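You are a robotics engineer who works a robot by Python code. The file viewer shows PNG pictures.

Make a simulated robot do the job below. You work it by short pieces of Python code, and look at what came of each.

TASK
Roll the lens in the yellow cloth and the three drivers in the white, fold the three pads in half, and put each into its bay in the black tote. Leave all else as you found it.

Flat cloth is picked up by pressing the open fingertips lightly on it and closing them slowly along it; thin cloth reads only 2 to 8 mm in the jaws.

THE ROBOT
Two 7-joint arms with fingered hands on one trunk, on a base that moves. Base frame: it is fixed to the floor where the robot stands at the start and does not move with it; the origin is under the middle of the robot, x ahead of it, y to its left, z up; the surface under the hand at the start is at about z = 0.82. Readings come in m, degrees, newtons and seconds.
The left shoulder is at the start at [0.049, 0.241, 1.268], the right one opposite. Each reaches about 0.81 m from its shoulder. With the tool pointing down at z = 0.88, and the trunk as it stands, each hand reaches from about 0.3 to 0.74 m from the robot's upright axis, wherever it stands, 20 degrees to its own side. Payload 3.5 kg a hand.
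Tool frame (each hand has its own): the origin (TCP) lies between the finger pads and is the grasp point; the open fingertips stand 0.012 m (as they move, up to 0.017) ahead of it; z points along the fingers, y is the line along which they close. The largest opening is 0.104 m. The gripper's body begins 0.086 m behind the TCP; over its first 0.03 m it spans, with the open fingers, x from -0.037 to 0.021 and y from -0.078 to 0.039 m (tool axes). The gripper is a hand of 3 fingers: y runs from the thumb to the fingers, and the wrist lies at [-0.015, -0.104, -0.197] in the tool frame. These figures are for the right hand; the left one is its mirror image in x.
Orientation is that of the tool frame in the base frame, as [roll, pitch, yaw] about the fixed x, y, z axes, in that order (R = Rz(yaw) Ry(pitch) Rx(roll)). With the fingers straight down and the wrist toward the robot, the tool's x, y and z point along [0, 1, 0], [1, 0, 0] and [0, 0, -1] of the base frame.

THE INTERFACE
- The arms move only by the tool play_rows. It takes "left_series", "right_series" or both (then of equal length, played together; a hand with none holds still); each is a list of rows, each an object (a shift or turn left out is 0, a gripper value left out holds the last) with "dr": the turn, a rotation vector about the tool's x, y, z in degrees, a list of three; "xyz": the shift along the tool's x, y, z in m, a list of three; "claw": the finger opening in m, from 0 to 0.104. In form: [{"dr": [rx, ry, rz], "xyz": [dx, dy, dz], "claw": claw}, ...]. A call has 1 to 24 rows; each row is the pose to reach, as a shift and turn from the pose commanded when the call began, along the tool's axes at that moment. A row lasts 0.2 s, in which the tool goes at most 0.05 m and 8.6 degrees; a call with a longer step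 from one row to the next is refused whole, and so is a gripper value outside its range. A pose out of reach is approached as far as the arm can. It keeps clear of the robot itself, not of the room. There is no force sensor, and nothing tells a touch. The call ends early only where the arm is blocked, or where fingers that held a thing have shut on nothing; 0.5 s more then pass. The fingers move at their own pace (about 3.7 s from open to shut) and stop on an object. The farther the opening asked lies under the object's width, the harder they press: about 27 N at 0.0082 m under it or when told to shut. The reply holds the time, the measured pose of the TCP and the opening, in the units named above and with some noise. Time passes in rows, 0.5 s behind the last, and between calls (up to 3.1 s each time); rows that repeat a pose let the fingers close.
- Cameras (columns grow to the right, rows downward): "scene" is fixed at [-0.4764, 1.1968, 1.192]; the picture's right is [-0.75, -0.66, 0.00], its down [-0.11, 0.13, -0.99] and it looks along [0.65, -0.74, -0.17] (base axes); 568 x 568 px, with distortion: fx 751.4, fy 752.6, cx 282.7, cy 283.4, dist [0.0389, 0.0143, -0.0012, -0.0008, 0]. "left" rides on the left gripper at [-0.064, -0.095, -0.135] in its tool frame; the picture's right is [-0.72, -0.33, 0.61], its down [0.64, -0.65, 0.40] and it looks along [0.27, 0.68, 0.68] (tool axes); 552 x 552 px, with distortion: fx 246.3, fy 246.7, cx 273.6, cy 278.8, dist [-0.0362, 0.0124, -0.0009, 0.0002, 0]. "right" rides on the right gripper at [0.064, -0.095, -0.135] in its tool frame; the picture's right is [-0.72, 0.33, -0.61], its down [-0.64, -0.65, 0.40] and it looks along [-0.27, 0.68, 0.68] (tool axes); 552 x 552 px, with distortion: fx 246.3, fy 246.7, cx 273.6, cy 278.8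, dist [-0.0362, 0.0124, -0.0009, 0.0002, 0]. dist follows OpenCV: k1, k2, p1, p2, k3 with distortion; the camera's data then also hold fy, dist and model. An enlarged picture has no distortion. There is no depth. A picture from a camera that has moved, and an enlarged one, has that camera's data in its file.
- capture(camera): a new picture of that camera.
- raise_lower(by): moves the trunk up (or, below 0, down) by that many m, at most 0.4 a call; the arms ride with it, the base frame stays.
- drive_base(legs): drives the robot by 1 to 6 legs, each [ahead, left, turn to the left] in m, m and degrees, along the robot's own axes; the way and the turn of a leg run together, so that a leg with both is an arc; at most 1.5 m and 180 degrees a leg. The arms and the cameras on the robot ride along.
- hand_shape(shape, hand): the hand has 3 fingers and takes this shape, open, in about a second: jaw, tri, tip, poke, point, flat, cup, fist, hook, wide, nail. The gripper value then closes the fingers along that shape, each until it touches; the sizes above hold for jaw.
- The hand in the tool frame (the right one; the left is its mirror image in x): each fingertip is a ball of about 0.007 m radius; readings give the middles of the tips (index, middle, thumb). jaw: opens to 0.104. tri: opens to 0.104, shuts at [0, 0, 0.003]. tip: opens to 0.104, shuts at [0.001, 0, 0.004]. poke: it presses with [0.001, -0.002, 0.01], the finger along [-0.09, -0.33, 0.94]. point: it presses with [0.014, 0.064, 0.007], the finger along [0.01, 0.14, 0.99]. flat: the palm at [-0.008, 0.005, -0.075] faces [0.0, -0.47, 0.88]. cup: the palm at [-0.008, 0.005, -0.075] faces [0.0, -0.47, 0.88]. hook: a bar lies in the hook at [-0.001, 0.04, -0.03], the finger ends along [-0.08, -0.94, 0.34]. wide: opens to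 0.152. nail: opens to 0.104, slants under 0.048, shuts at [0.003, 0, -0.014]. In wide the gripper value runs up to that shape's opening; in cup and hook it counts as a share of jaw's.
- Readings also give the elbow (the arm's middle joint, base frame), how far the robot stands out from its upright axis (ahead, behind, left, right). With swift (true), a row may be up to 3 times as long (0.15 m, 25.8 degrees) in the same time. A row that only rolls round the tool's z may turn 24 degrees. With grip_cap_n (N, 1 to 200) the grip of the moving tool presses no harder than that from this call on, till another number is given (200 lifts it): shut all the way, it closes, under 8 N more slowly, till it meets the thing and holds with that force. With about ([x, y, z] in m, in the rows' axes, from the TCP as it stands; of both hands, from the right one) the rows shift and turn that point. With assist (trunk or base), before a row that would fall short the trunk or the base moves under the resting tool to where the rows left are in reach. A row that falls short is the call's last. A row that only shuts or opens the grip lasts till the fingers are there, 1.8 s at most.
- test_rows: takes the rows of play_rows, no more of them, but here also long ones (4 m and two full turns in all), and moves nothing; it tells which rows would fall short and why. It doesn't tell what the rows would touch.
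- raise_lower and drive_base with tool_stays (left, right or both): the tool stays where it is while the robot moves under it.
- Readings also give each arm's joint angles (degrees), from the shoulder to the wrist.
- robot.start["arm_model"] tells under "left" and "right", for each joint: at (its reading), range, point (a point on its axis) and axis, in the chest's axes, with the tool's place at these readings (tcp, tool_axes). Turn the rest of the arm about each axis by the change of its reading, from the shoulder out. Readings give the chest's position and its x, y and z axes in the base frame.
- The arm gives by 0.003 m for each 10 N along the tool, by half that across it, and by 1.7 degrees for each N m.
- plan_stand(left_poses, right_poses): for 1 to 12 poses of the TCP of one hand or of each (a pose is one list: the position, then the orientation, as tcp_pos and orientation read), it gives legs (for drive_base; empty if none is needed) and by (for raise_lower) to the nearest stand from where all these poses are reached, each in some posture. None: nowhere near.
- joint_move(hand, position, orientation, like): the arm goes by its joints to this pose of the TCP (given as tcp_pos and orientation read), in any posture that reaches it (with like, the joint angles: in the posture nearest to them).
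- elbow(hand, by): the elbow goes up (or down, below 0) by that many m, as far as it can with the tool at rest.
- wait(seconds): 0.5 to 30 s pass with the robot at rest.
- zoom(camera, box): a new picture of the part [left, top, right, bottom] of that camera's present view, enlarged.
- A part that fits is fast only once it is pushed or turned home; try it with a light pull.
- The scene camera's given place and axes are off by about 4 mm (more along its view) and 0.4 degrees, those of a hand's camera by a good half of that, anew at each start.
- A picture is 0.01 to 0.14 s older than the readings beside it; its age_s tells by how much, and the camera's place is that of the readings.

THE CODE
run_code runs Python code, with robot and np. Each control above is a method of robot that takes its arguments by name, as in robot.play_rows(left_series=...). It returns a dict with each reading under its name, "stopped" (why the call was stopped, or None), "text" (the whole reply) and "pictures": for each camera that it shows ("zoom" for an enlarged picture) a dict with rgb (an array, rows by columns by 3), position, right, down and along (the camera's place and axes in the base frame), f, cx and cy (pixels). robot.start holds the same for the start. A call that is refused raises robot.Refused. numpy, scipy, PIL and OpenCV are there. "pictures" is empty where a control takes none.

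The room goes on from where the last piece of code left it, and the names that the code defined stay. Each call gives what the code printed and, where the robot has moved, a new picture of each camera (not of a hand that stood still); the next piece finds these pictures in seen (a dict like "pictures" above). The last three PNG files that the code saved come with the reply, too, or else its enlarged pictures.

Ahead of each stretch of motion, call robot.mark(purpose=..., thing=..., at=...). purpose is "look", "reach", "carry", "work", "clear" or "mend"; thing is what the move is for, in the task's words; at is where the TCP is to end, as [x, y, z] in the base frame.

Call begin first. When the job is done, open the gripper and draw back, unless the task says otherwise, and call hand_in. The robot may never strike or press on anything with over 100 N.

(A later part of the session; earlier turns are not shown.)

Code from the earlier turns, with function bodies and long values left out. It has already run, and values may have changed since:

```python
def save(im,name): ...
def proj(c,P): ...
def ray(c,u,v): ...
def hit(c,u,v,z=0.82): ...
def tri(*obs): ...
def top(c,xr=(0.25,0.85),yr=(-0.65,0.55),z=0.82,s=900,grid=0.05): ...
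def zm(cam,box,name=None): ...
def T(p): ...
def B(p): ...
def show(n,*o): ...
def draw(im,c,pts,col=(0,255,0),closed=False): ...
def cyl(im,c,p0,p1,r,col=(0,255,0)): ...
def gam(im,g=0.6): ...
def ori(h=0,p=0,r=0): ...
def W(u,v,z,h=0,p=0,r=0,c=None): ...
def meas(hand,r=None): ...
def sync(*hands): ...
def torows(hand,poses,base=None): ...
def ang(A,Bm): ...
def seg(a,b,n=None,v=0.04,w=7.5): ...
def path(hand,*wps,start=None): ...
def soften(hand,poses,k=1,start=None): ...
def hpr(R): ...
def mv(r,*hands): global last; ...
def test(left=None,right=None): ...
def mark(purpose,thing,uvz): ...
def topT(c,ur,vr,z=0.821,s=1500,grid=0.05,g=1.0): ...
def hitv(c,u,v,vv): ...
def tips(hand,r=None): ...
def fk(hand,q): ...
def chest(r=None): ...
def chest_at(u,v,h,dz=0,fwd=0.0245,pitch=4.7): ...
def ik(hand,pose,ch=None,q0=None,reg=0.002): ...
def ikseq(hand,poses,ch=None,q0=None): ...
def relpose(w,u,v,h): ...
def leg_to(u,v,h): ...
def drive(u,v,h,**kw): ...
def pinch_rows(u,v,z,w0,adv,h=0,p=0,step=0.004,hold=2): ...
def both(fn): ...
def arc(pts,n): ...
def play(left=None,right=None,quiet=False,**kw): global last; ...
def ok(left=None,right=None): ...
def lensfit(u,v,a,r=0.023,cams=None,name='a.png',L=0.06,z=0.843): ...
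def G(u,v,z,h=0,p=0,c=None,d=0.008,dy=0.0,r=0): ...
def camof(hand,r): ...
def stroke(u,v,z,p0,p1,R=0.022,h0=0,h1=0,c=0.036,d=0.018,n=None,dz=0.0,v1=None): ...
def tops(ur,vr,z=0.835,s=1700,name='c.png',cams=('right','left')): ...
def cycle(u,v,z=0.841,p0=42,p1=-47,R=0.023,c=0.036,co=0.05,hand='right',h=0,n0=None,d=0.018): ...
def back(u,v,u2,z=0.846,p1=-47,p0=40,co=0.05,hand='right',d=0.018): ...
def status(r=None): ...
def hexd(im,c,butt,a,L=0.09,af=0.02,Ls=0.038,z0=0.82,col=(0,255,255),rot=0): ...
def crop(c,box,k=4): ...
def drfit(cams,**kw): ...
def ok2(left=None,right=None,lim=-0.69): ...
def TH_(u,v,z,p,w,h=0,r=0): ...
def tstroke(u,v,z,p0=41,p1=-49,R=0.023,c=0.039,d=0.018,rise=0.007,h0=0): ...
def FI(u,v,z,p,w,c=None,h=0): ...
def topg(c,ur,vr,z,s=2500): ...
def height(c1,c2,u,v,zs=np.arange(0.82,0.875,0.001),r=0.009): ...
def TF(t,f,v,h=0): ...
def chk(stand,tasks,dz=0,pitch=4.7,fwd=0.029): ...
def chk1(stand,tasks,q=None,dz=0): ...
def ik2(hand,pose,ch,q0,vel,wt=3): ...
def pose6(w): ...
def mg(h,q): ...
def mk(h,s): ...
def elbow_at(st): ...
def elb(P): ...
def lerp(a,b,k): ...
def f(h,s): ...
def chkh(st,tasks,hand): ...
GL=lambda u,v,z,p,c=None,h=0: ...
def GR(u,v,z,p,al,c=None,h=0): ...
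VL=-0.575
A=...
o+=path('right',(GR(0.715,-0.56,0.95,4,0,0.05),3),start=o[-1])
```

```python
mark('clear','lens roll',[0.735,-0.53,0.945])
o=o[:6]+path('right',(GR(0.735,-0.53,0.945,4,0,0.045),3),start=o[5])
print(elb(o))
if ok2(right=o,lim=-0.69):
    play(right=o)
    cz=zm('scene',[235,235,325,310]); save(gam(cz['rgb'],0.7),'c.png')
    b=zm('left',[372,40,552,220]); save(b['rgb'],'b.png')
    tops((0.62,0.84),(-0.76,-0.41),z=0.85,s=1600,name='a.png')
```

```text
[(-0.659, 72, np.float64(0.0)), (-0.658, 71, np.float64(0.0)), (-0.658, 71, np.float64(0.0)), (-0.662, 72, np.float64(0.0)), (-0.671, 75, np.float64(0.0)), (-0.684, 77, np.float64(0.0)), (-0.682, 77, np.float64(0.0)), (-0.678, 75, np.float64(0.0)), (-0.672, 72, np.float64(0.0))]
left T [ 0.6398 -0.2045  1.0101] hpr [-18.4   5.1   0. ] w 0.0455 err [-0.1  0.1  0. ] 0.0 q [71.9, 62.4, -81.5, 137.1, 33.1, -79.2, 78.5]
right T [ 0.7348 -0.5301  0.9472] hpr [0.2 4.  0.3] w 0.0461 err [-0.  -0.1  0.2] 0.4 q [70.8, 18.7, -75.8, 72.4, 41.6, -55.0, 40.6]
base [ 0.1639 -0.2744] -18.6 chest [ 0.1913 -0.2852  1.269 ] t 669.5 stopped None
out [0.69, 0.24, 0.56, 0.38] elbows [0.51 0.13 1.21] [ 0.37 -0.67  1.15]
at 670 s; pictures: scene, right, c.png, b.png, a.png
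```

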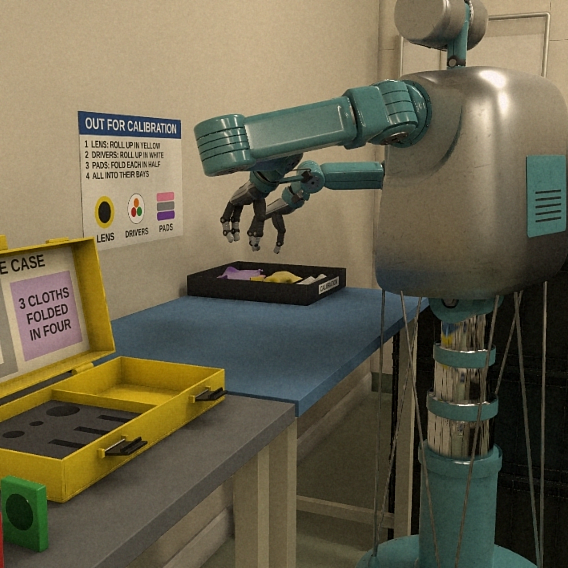

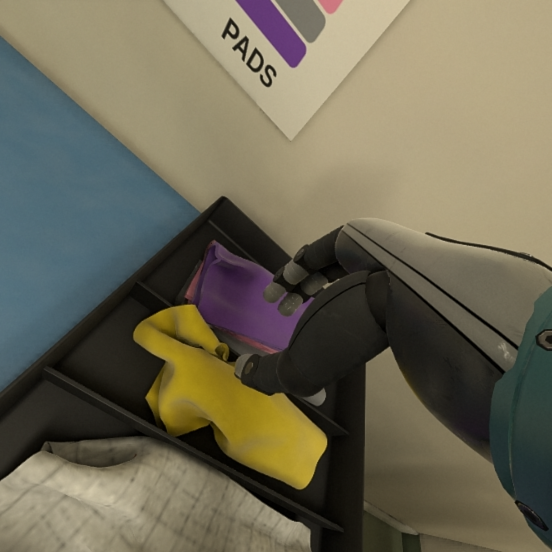

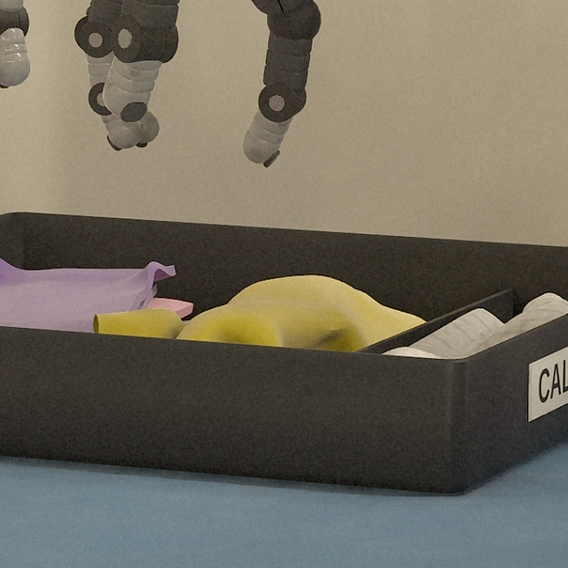

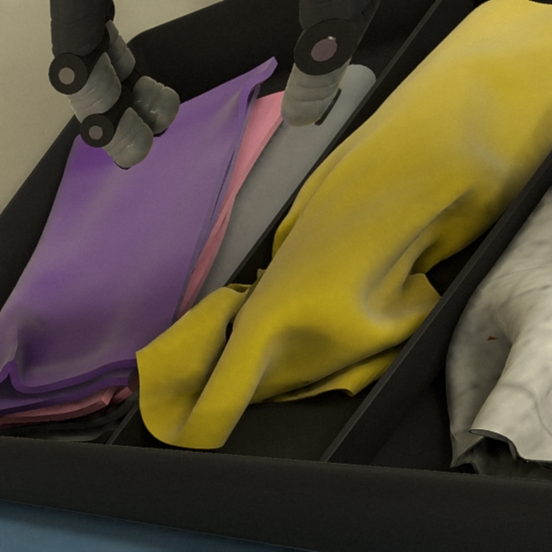

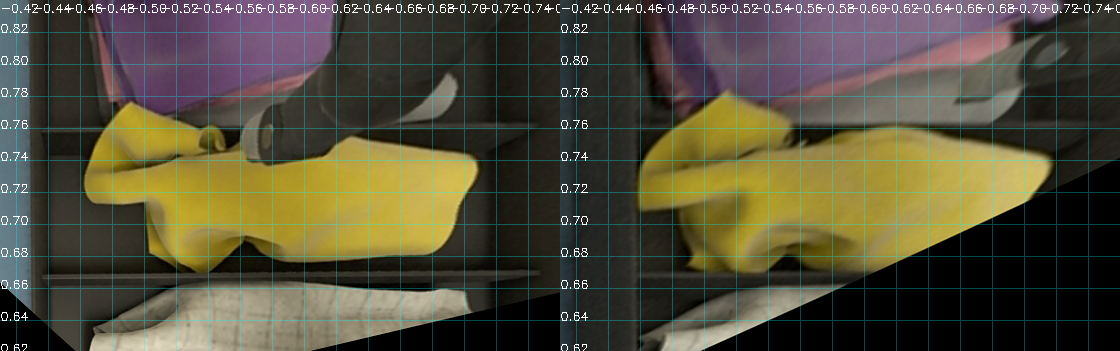

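```python
mark('work','yellow cloth',[0.715,-0.503,0.842])
v=-0.503; w=0.008
o=path('right',(W(0.741,v,0.885,p=18,c=w),5))
o=[(p,R,max(w,0.045-0.0062*(i+1))) for i,(p,R,c) in enumerate(o)]
o+=[W(u,v,z,p=18,c=w) for u,z in[(0.739,0.872),(0.734,0.861),(0.724,0.850),(0.714,0.842),(0.709,0.841),(0.708,0.856)]]
o2=path('right',(W(0.70,-0.535,0.955,p=5,c=0.03),4),start=o[-1])
o+=[(p,R,w+0.0055*(i+1)) for i,(p,R,c) in enumerate(o2)]
print(elb(o))
if ok2(right=o,lim=-0.70):
    play(right=o)
    cz=zm('scene',[235,235,325,310]); save(gam(cz['rgb'],0.7),'c.png')
    b=zm('left',[372,40,552,220]); save(b['rgb'],'b.png')
    tops((0.62,0.84),(-0.76,-0.41),z=0.85,s=1600,name='a.png')
```

```text
[(-0.672, 73, np.float64(0.0)), (-0.669, 73, np.float64(0.0)), (-0.666, 73, np.float64(0.0)), (-0.66, 73, np.float64(0.0)), (-0.654, 72, np.float64(0.0)), (-0.65, 70, np.float64(0.0)), (-0.649, 70, np.float64(0.0)), (-0.651, 71, np.float64(0.0)), (-0.653, 73, np.float64(0.0)), (-0.656, 74, np.float64(0.0)), (-0.663, 77, np.float64(0.0)), (-0.676, 81, np.float64(0.0)), (-0.687, 84, np.float64(0.0)), (-0.695, 85, np.float64(0.0)), (-0.7, 85, np.float64(0.0))]
elbow would be at -0.7000147384596216
at 670 s; pictures: scene
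```

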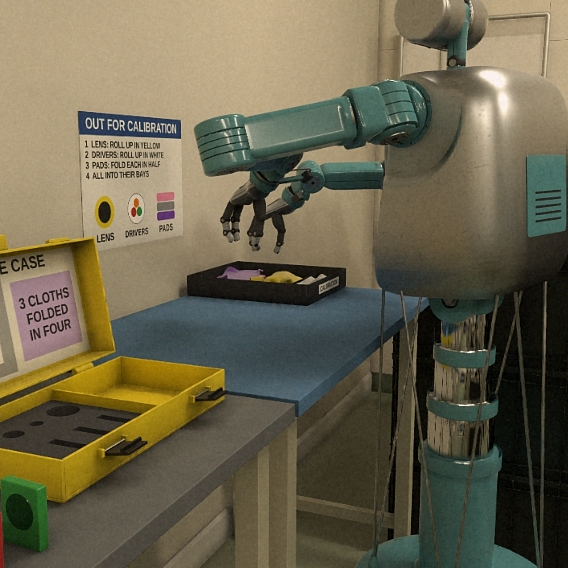

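```python
o=o[:11]; o2=path('right',(W(0.715,-0.50,0.96,p=3,c=0.03),4),start=o[-1])
o+=[(p,R,w+0.0055*(i+1)) for i,(p,R,c) in enumerate(o2)]
if ok2(right=o,lim=-0.69):
    play(right=o)
    cz=zm('scene',[235,235,325,310]); save(gam(cz['rgb'],0.7),'c.png')
    b=zm('left',[372,40,552,220]); save(b['rgb'],'b.png')
    tops((0.62,0.84),(-0.76,-0.41),z=0.85,s=1600,name='a.png')
```

```text
left T [ 0.6398 -0.2045  1.0101] hpr [-18.4   5.1   0. ] w 0.0455 err [-0.1  0.1  0. ] 0.0 q [71.8, 62.4, -81.6, 137.0, 33.0, -79.2, 78.5]
right T [ 0.7147 -0.5     0.9595] hpr [-0.   3.1  0. ] w 0.0295 err [-0.3 -0.  -0.5] 0.1 q [70.0, 18.3, -74.8, 79.9, 38.3, -62.2, 45.6]
base [ 0.1639 -0.2744] -18.6 chest [ 0.1912 -0.2852  1.2695] t 673.6 stopped None
out [0.66, 0.24, 0.56, 0.38] elbows [0.51 0.13 1.21] [ 0.37 -0.67  1.15]
at 674 s; pictures: scene, right, c.png, b.png, a.png
```

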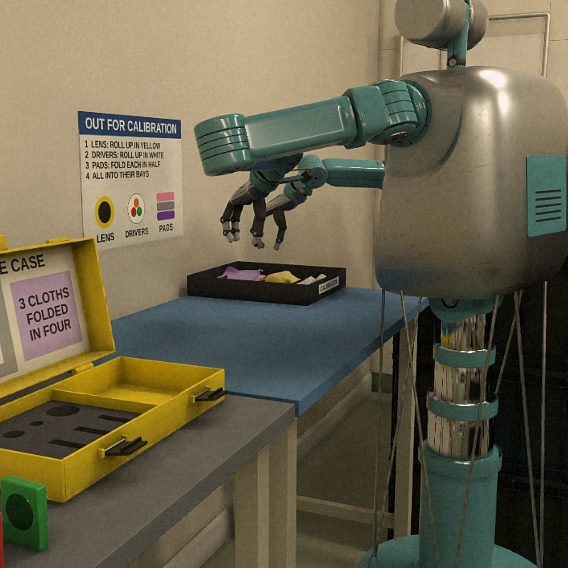

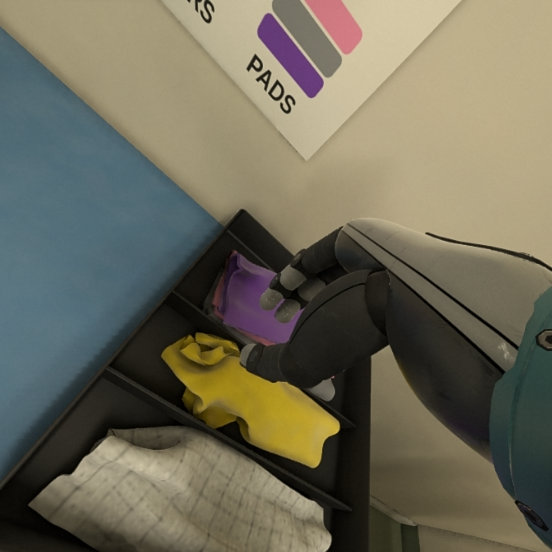

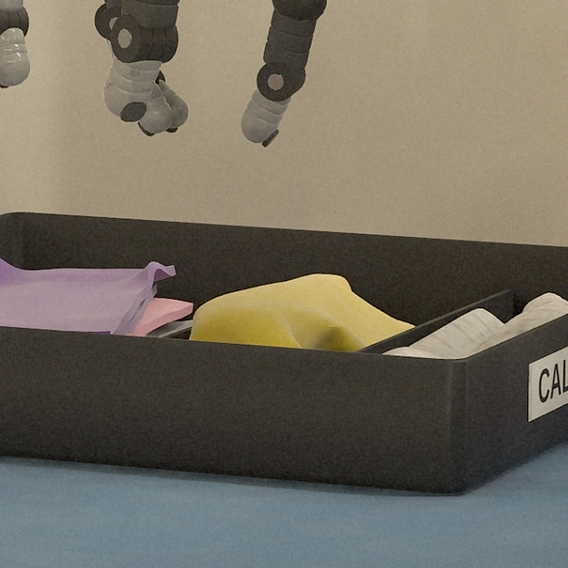

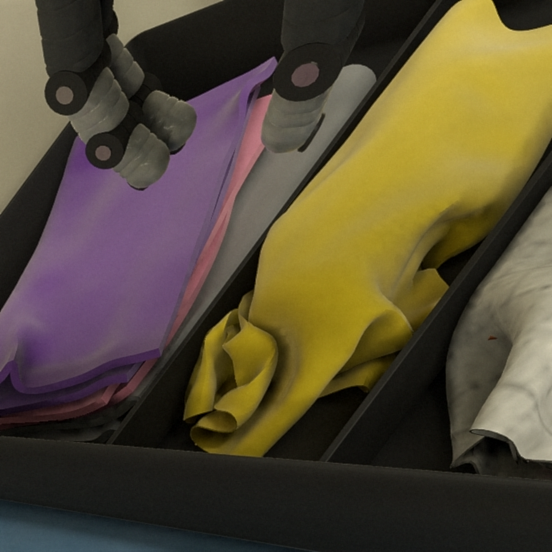

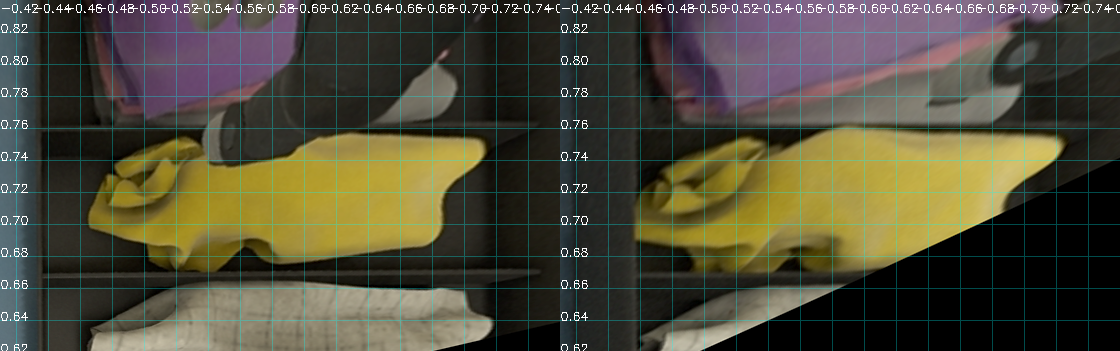

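```python
mark('clear','tote',[0.60,-0.42,1.02])
R_=path('right',(W(0.60,-0.42,1.02,p=0,c=0.09),9)); R_=[(p,R,0.03+0.0066*(i+1)) for i,(p,R,c) in enumerate(R_)]
L=path('left',(W(0.60,-0.17,1.02,h=-18,p=5,c=0.09),9)); L=[(p,R,0.046+0.0049*(i+1)) for i,(p,R,c) in enumerate(L)]
print(elb(R_))
if ok2(left=L,right=R_,lim=-0.70):
    play(left=L,right=R_)
    s1=robot.capture(camera='scene')['pictures']['scene']
    save(np.hstack([robot.start['pictures']['scene']['rgb'],s1['rgb']]),'a.png')
    b=zm('left',[300,0,552,252]); save(b['rgb'],'b.png')
    cz=zm('scene',[180,225,355,320]); save(gam(cz['rgb'],0.7),'c.png')
```

```text
[(-0.675, 84, np.float64(0.0)), (-0.678, 88, np.float64(0.0)), (-0.68, 92, np.float64(0.0)), (-0.681, 95, np.float64(0.0)), (-0.682, 99, np.float64(0.0)), (-0.682, 102, np.float64(0.0)), (-0.681, 105, np.float64(0.0)), (-0.679, 108, np.float64(0.0)), (-0.677, 111, np.float64(0.0))]
left hand would fall short: row 7, 8, 9 (row 7: joint 4 at its end (1 is at the shoulder); short by 0.008 m and 0.0 degrees; the last pose is in reach with the trunk moved by 0.05 m; with assist the robot looks for a place from which the rows are in reach)
left fingertips at the last pose, as now bent (base frame): [[0.654, 0.018, 1.019], [0.654, 0.035, 1.019], [0.591, 0.024, 1.014]]
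right fingertips at the last pose, as now bent (base frame): [[0.719, -0.201, 1.016], [0.725, -0.218, 1.016], [0.678, -0.221, 1.017]]
at 674 s; pictures: scene
```

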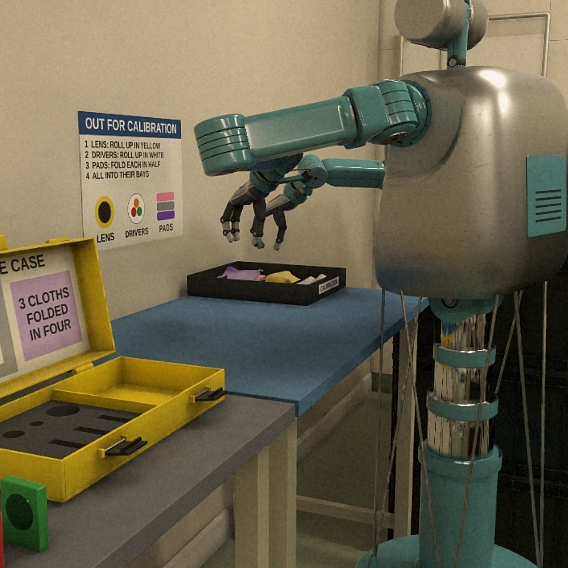

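```python
if ok2(right=R_,lim=-0.70):
    play(right=R_)
    s1=robot.capture(camera='scene')['pictures']['scene']
    save(np.hstack([robot.start['pictures']['scene']['rgb'],s1['rgb']]),'a.png')
    b=zm('left',[300,0,552,252]); b2=zm('right',[215,150,415,350]); save(np.hstack([b['rgb'],b2['rgb']]),'b.png')
    cz=zm('scene',[180,225,355,320]); save(gam(cz['rgb'],0.7),'c.png')
```

```text
left T [ 0.6398 -0.2045  1.0102] hpr [-18.4   5.1   0. ] w 0.0455 err [-0.1  0.1  0.1] 0.0 q [72.0, 62.5, -81.4, 137.2, 33.3, -79.3, 78.4]
right T [ 0.6001 -0.42    1.0194] hpr [-0.1  0.2  0. ] w 0.0892 err [ 0.1  0.  -0.6] 0.2 q [72.3, 19.6, -75.6, 111.3, 38.0, -88.0, 64.8]
base [ 0.164  -0.2743] -18.6 chest [ 0.1914 -0.2852  1.2683] t 675.9 stopped None
out [0.54, 0.24, 0.56, 0.38] elbows [0.51 0.13 1.21] [ 0.37 -0.68  1.16]
at 676 s; pictures: scene, right, a.png, b.png, c.png
```

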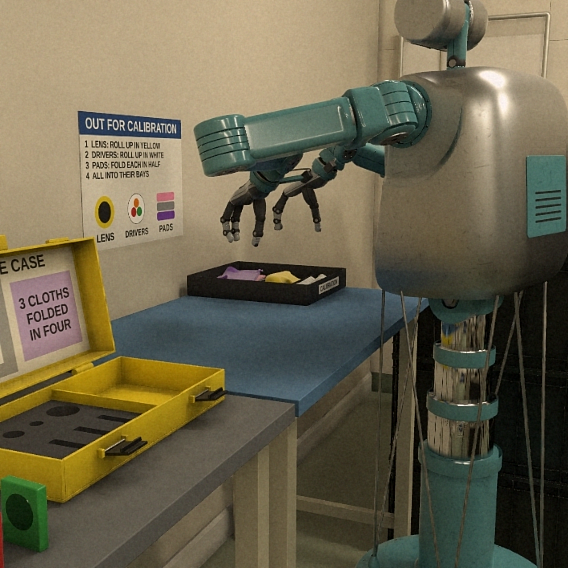

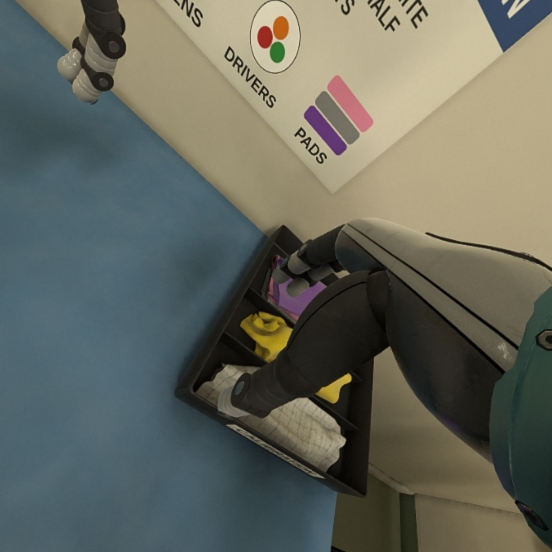

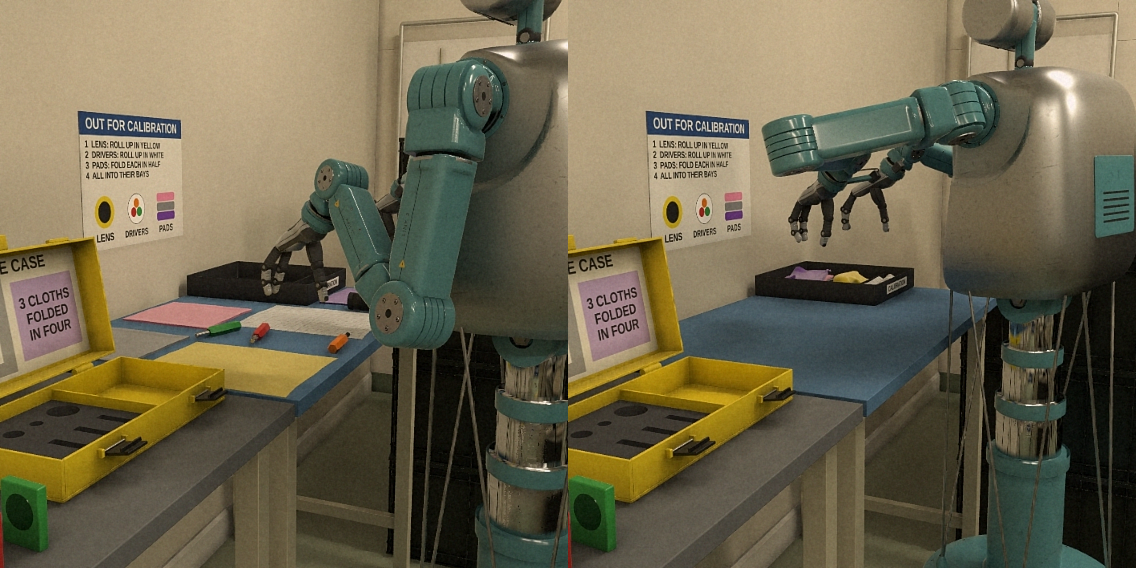

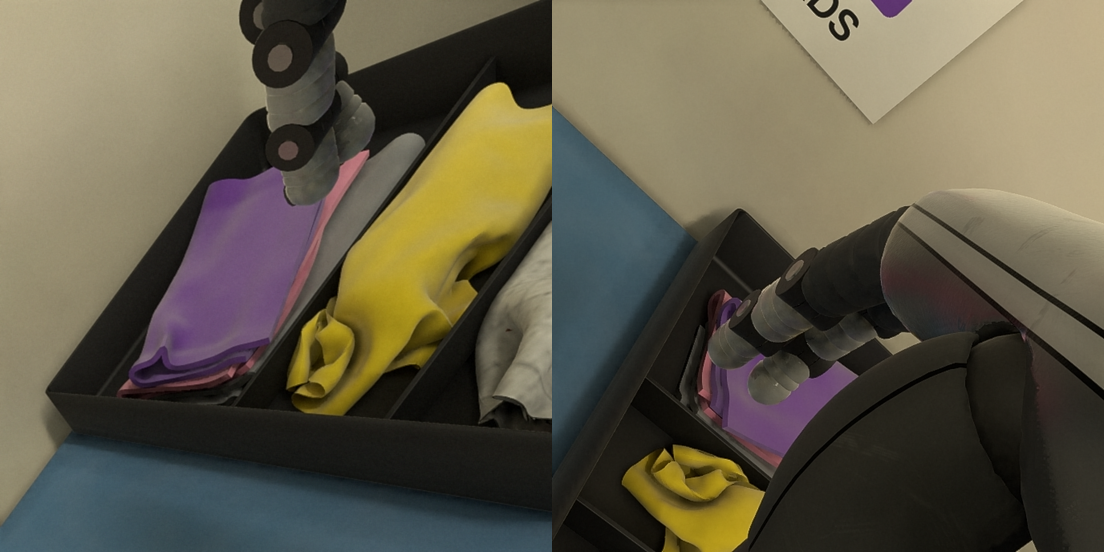

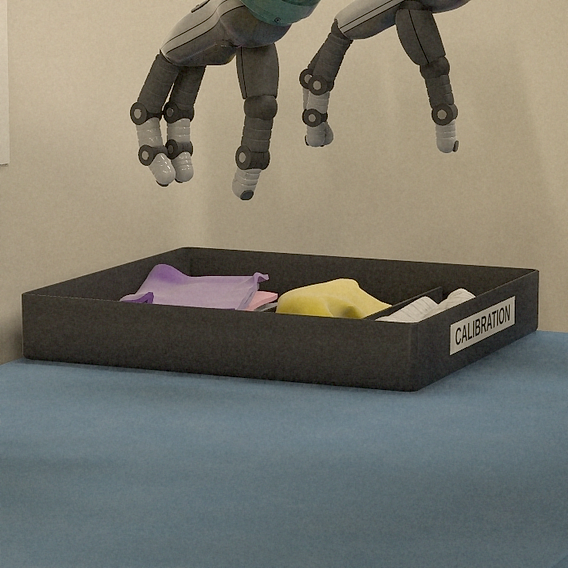

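```python
b=zm('left',[345,125,425,205]); b2=zm('right',[185,345,355,515]); save(np.hstack([gam(b['rgb'],0.55),b2['rgb']]),'b.png')
```

```text
at 676 s; pictures: b.png
```

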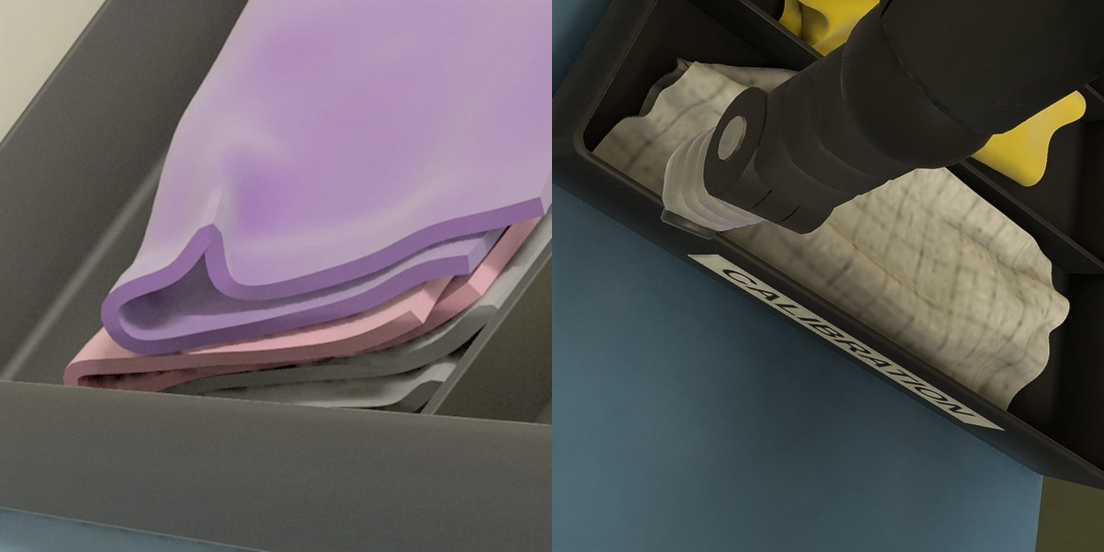

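Request:
hand_in()

```text
Handed in.
```

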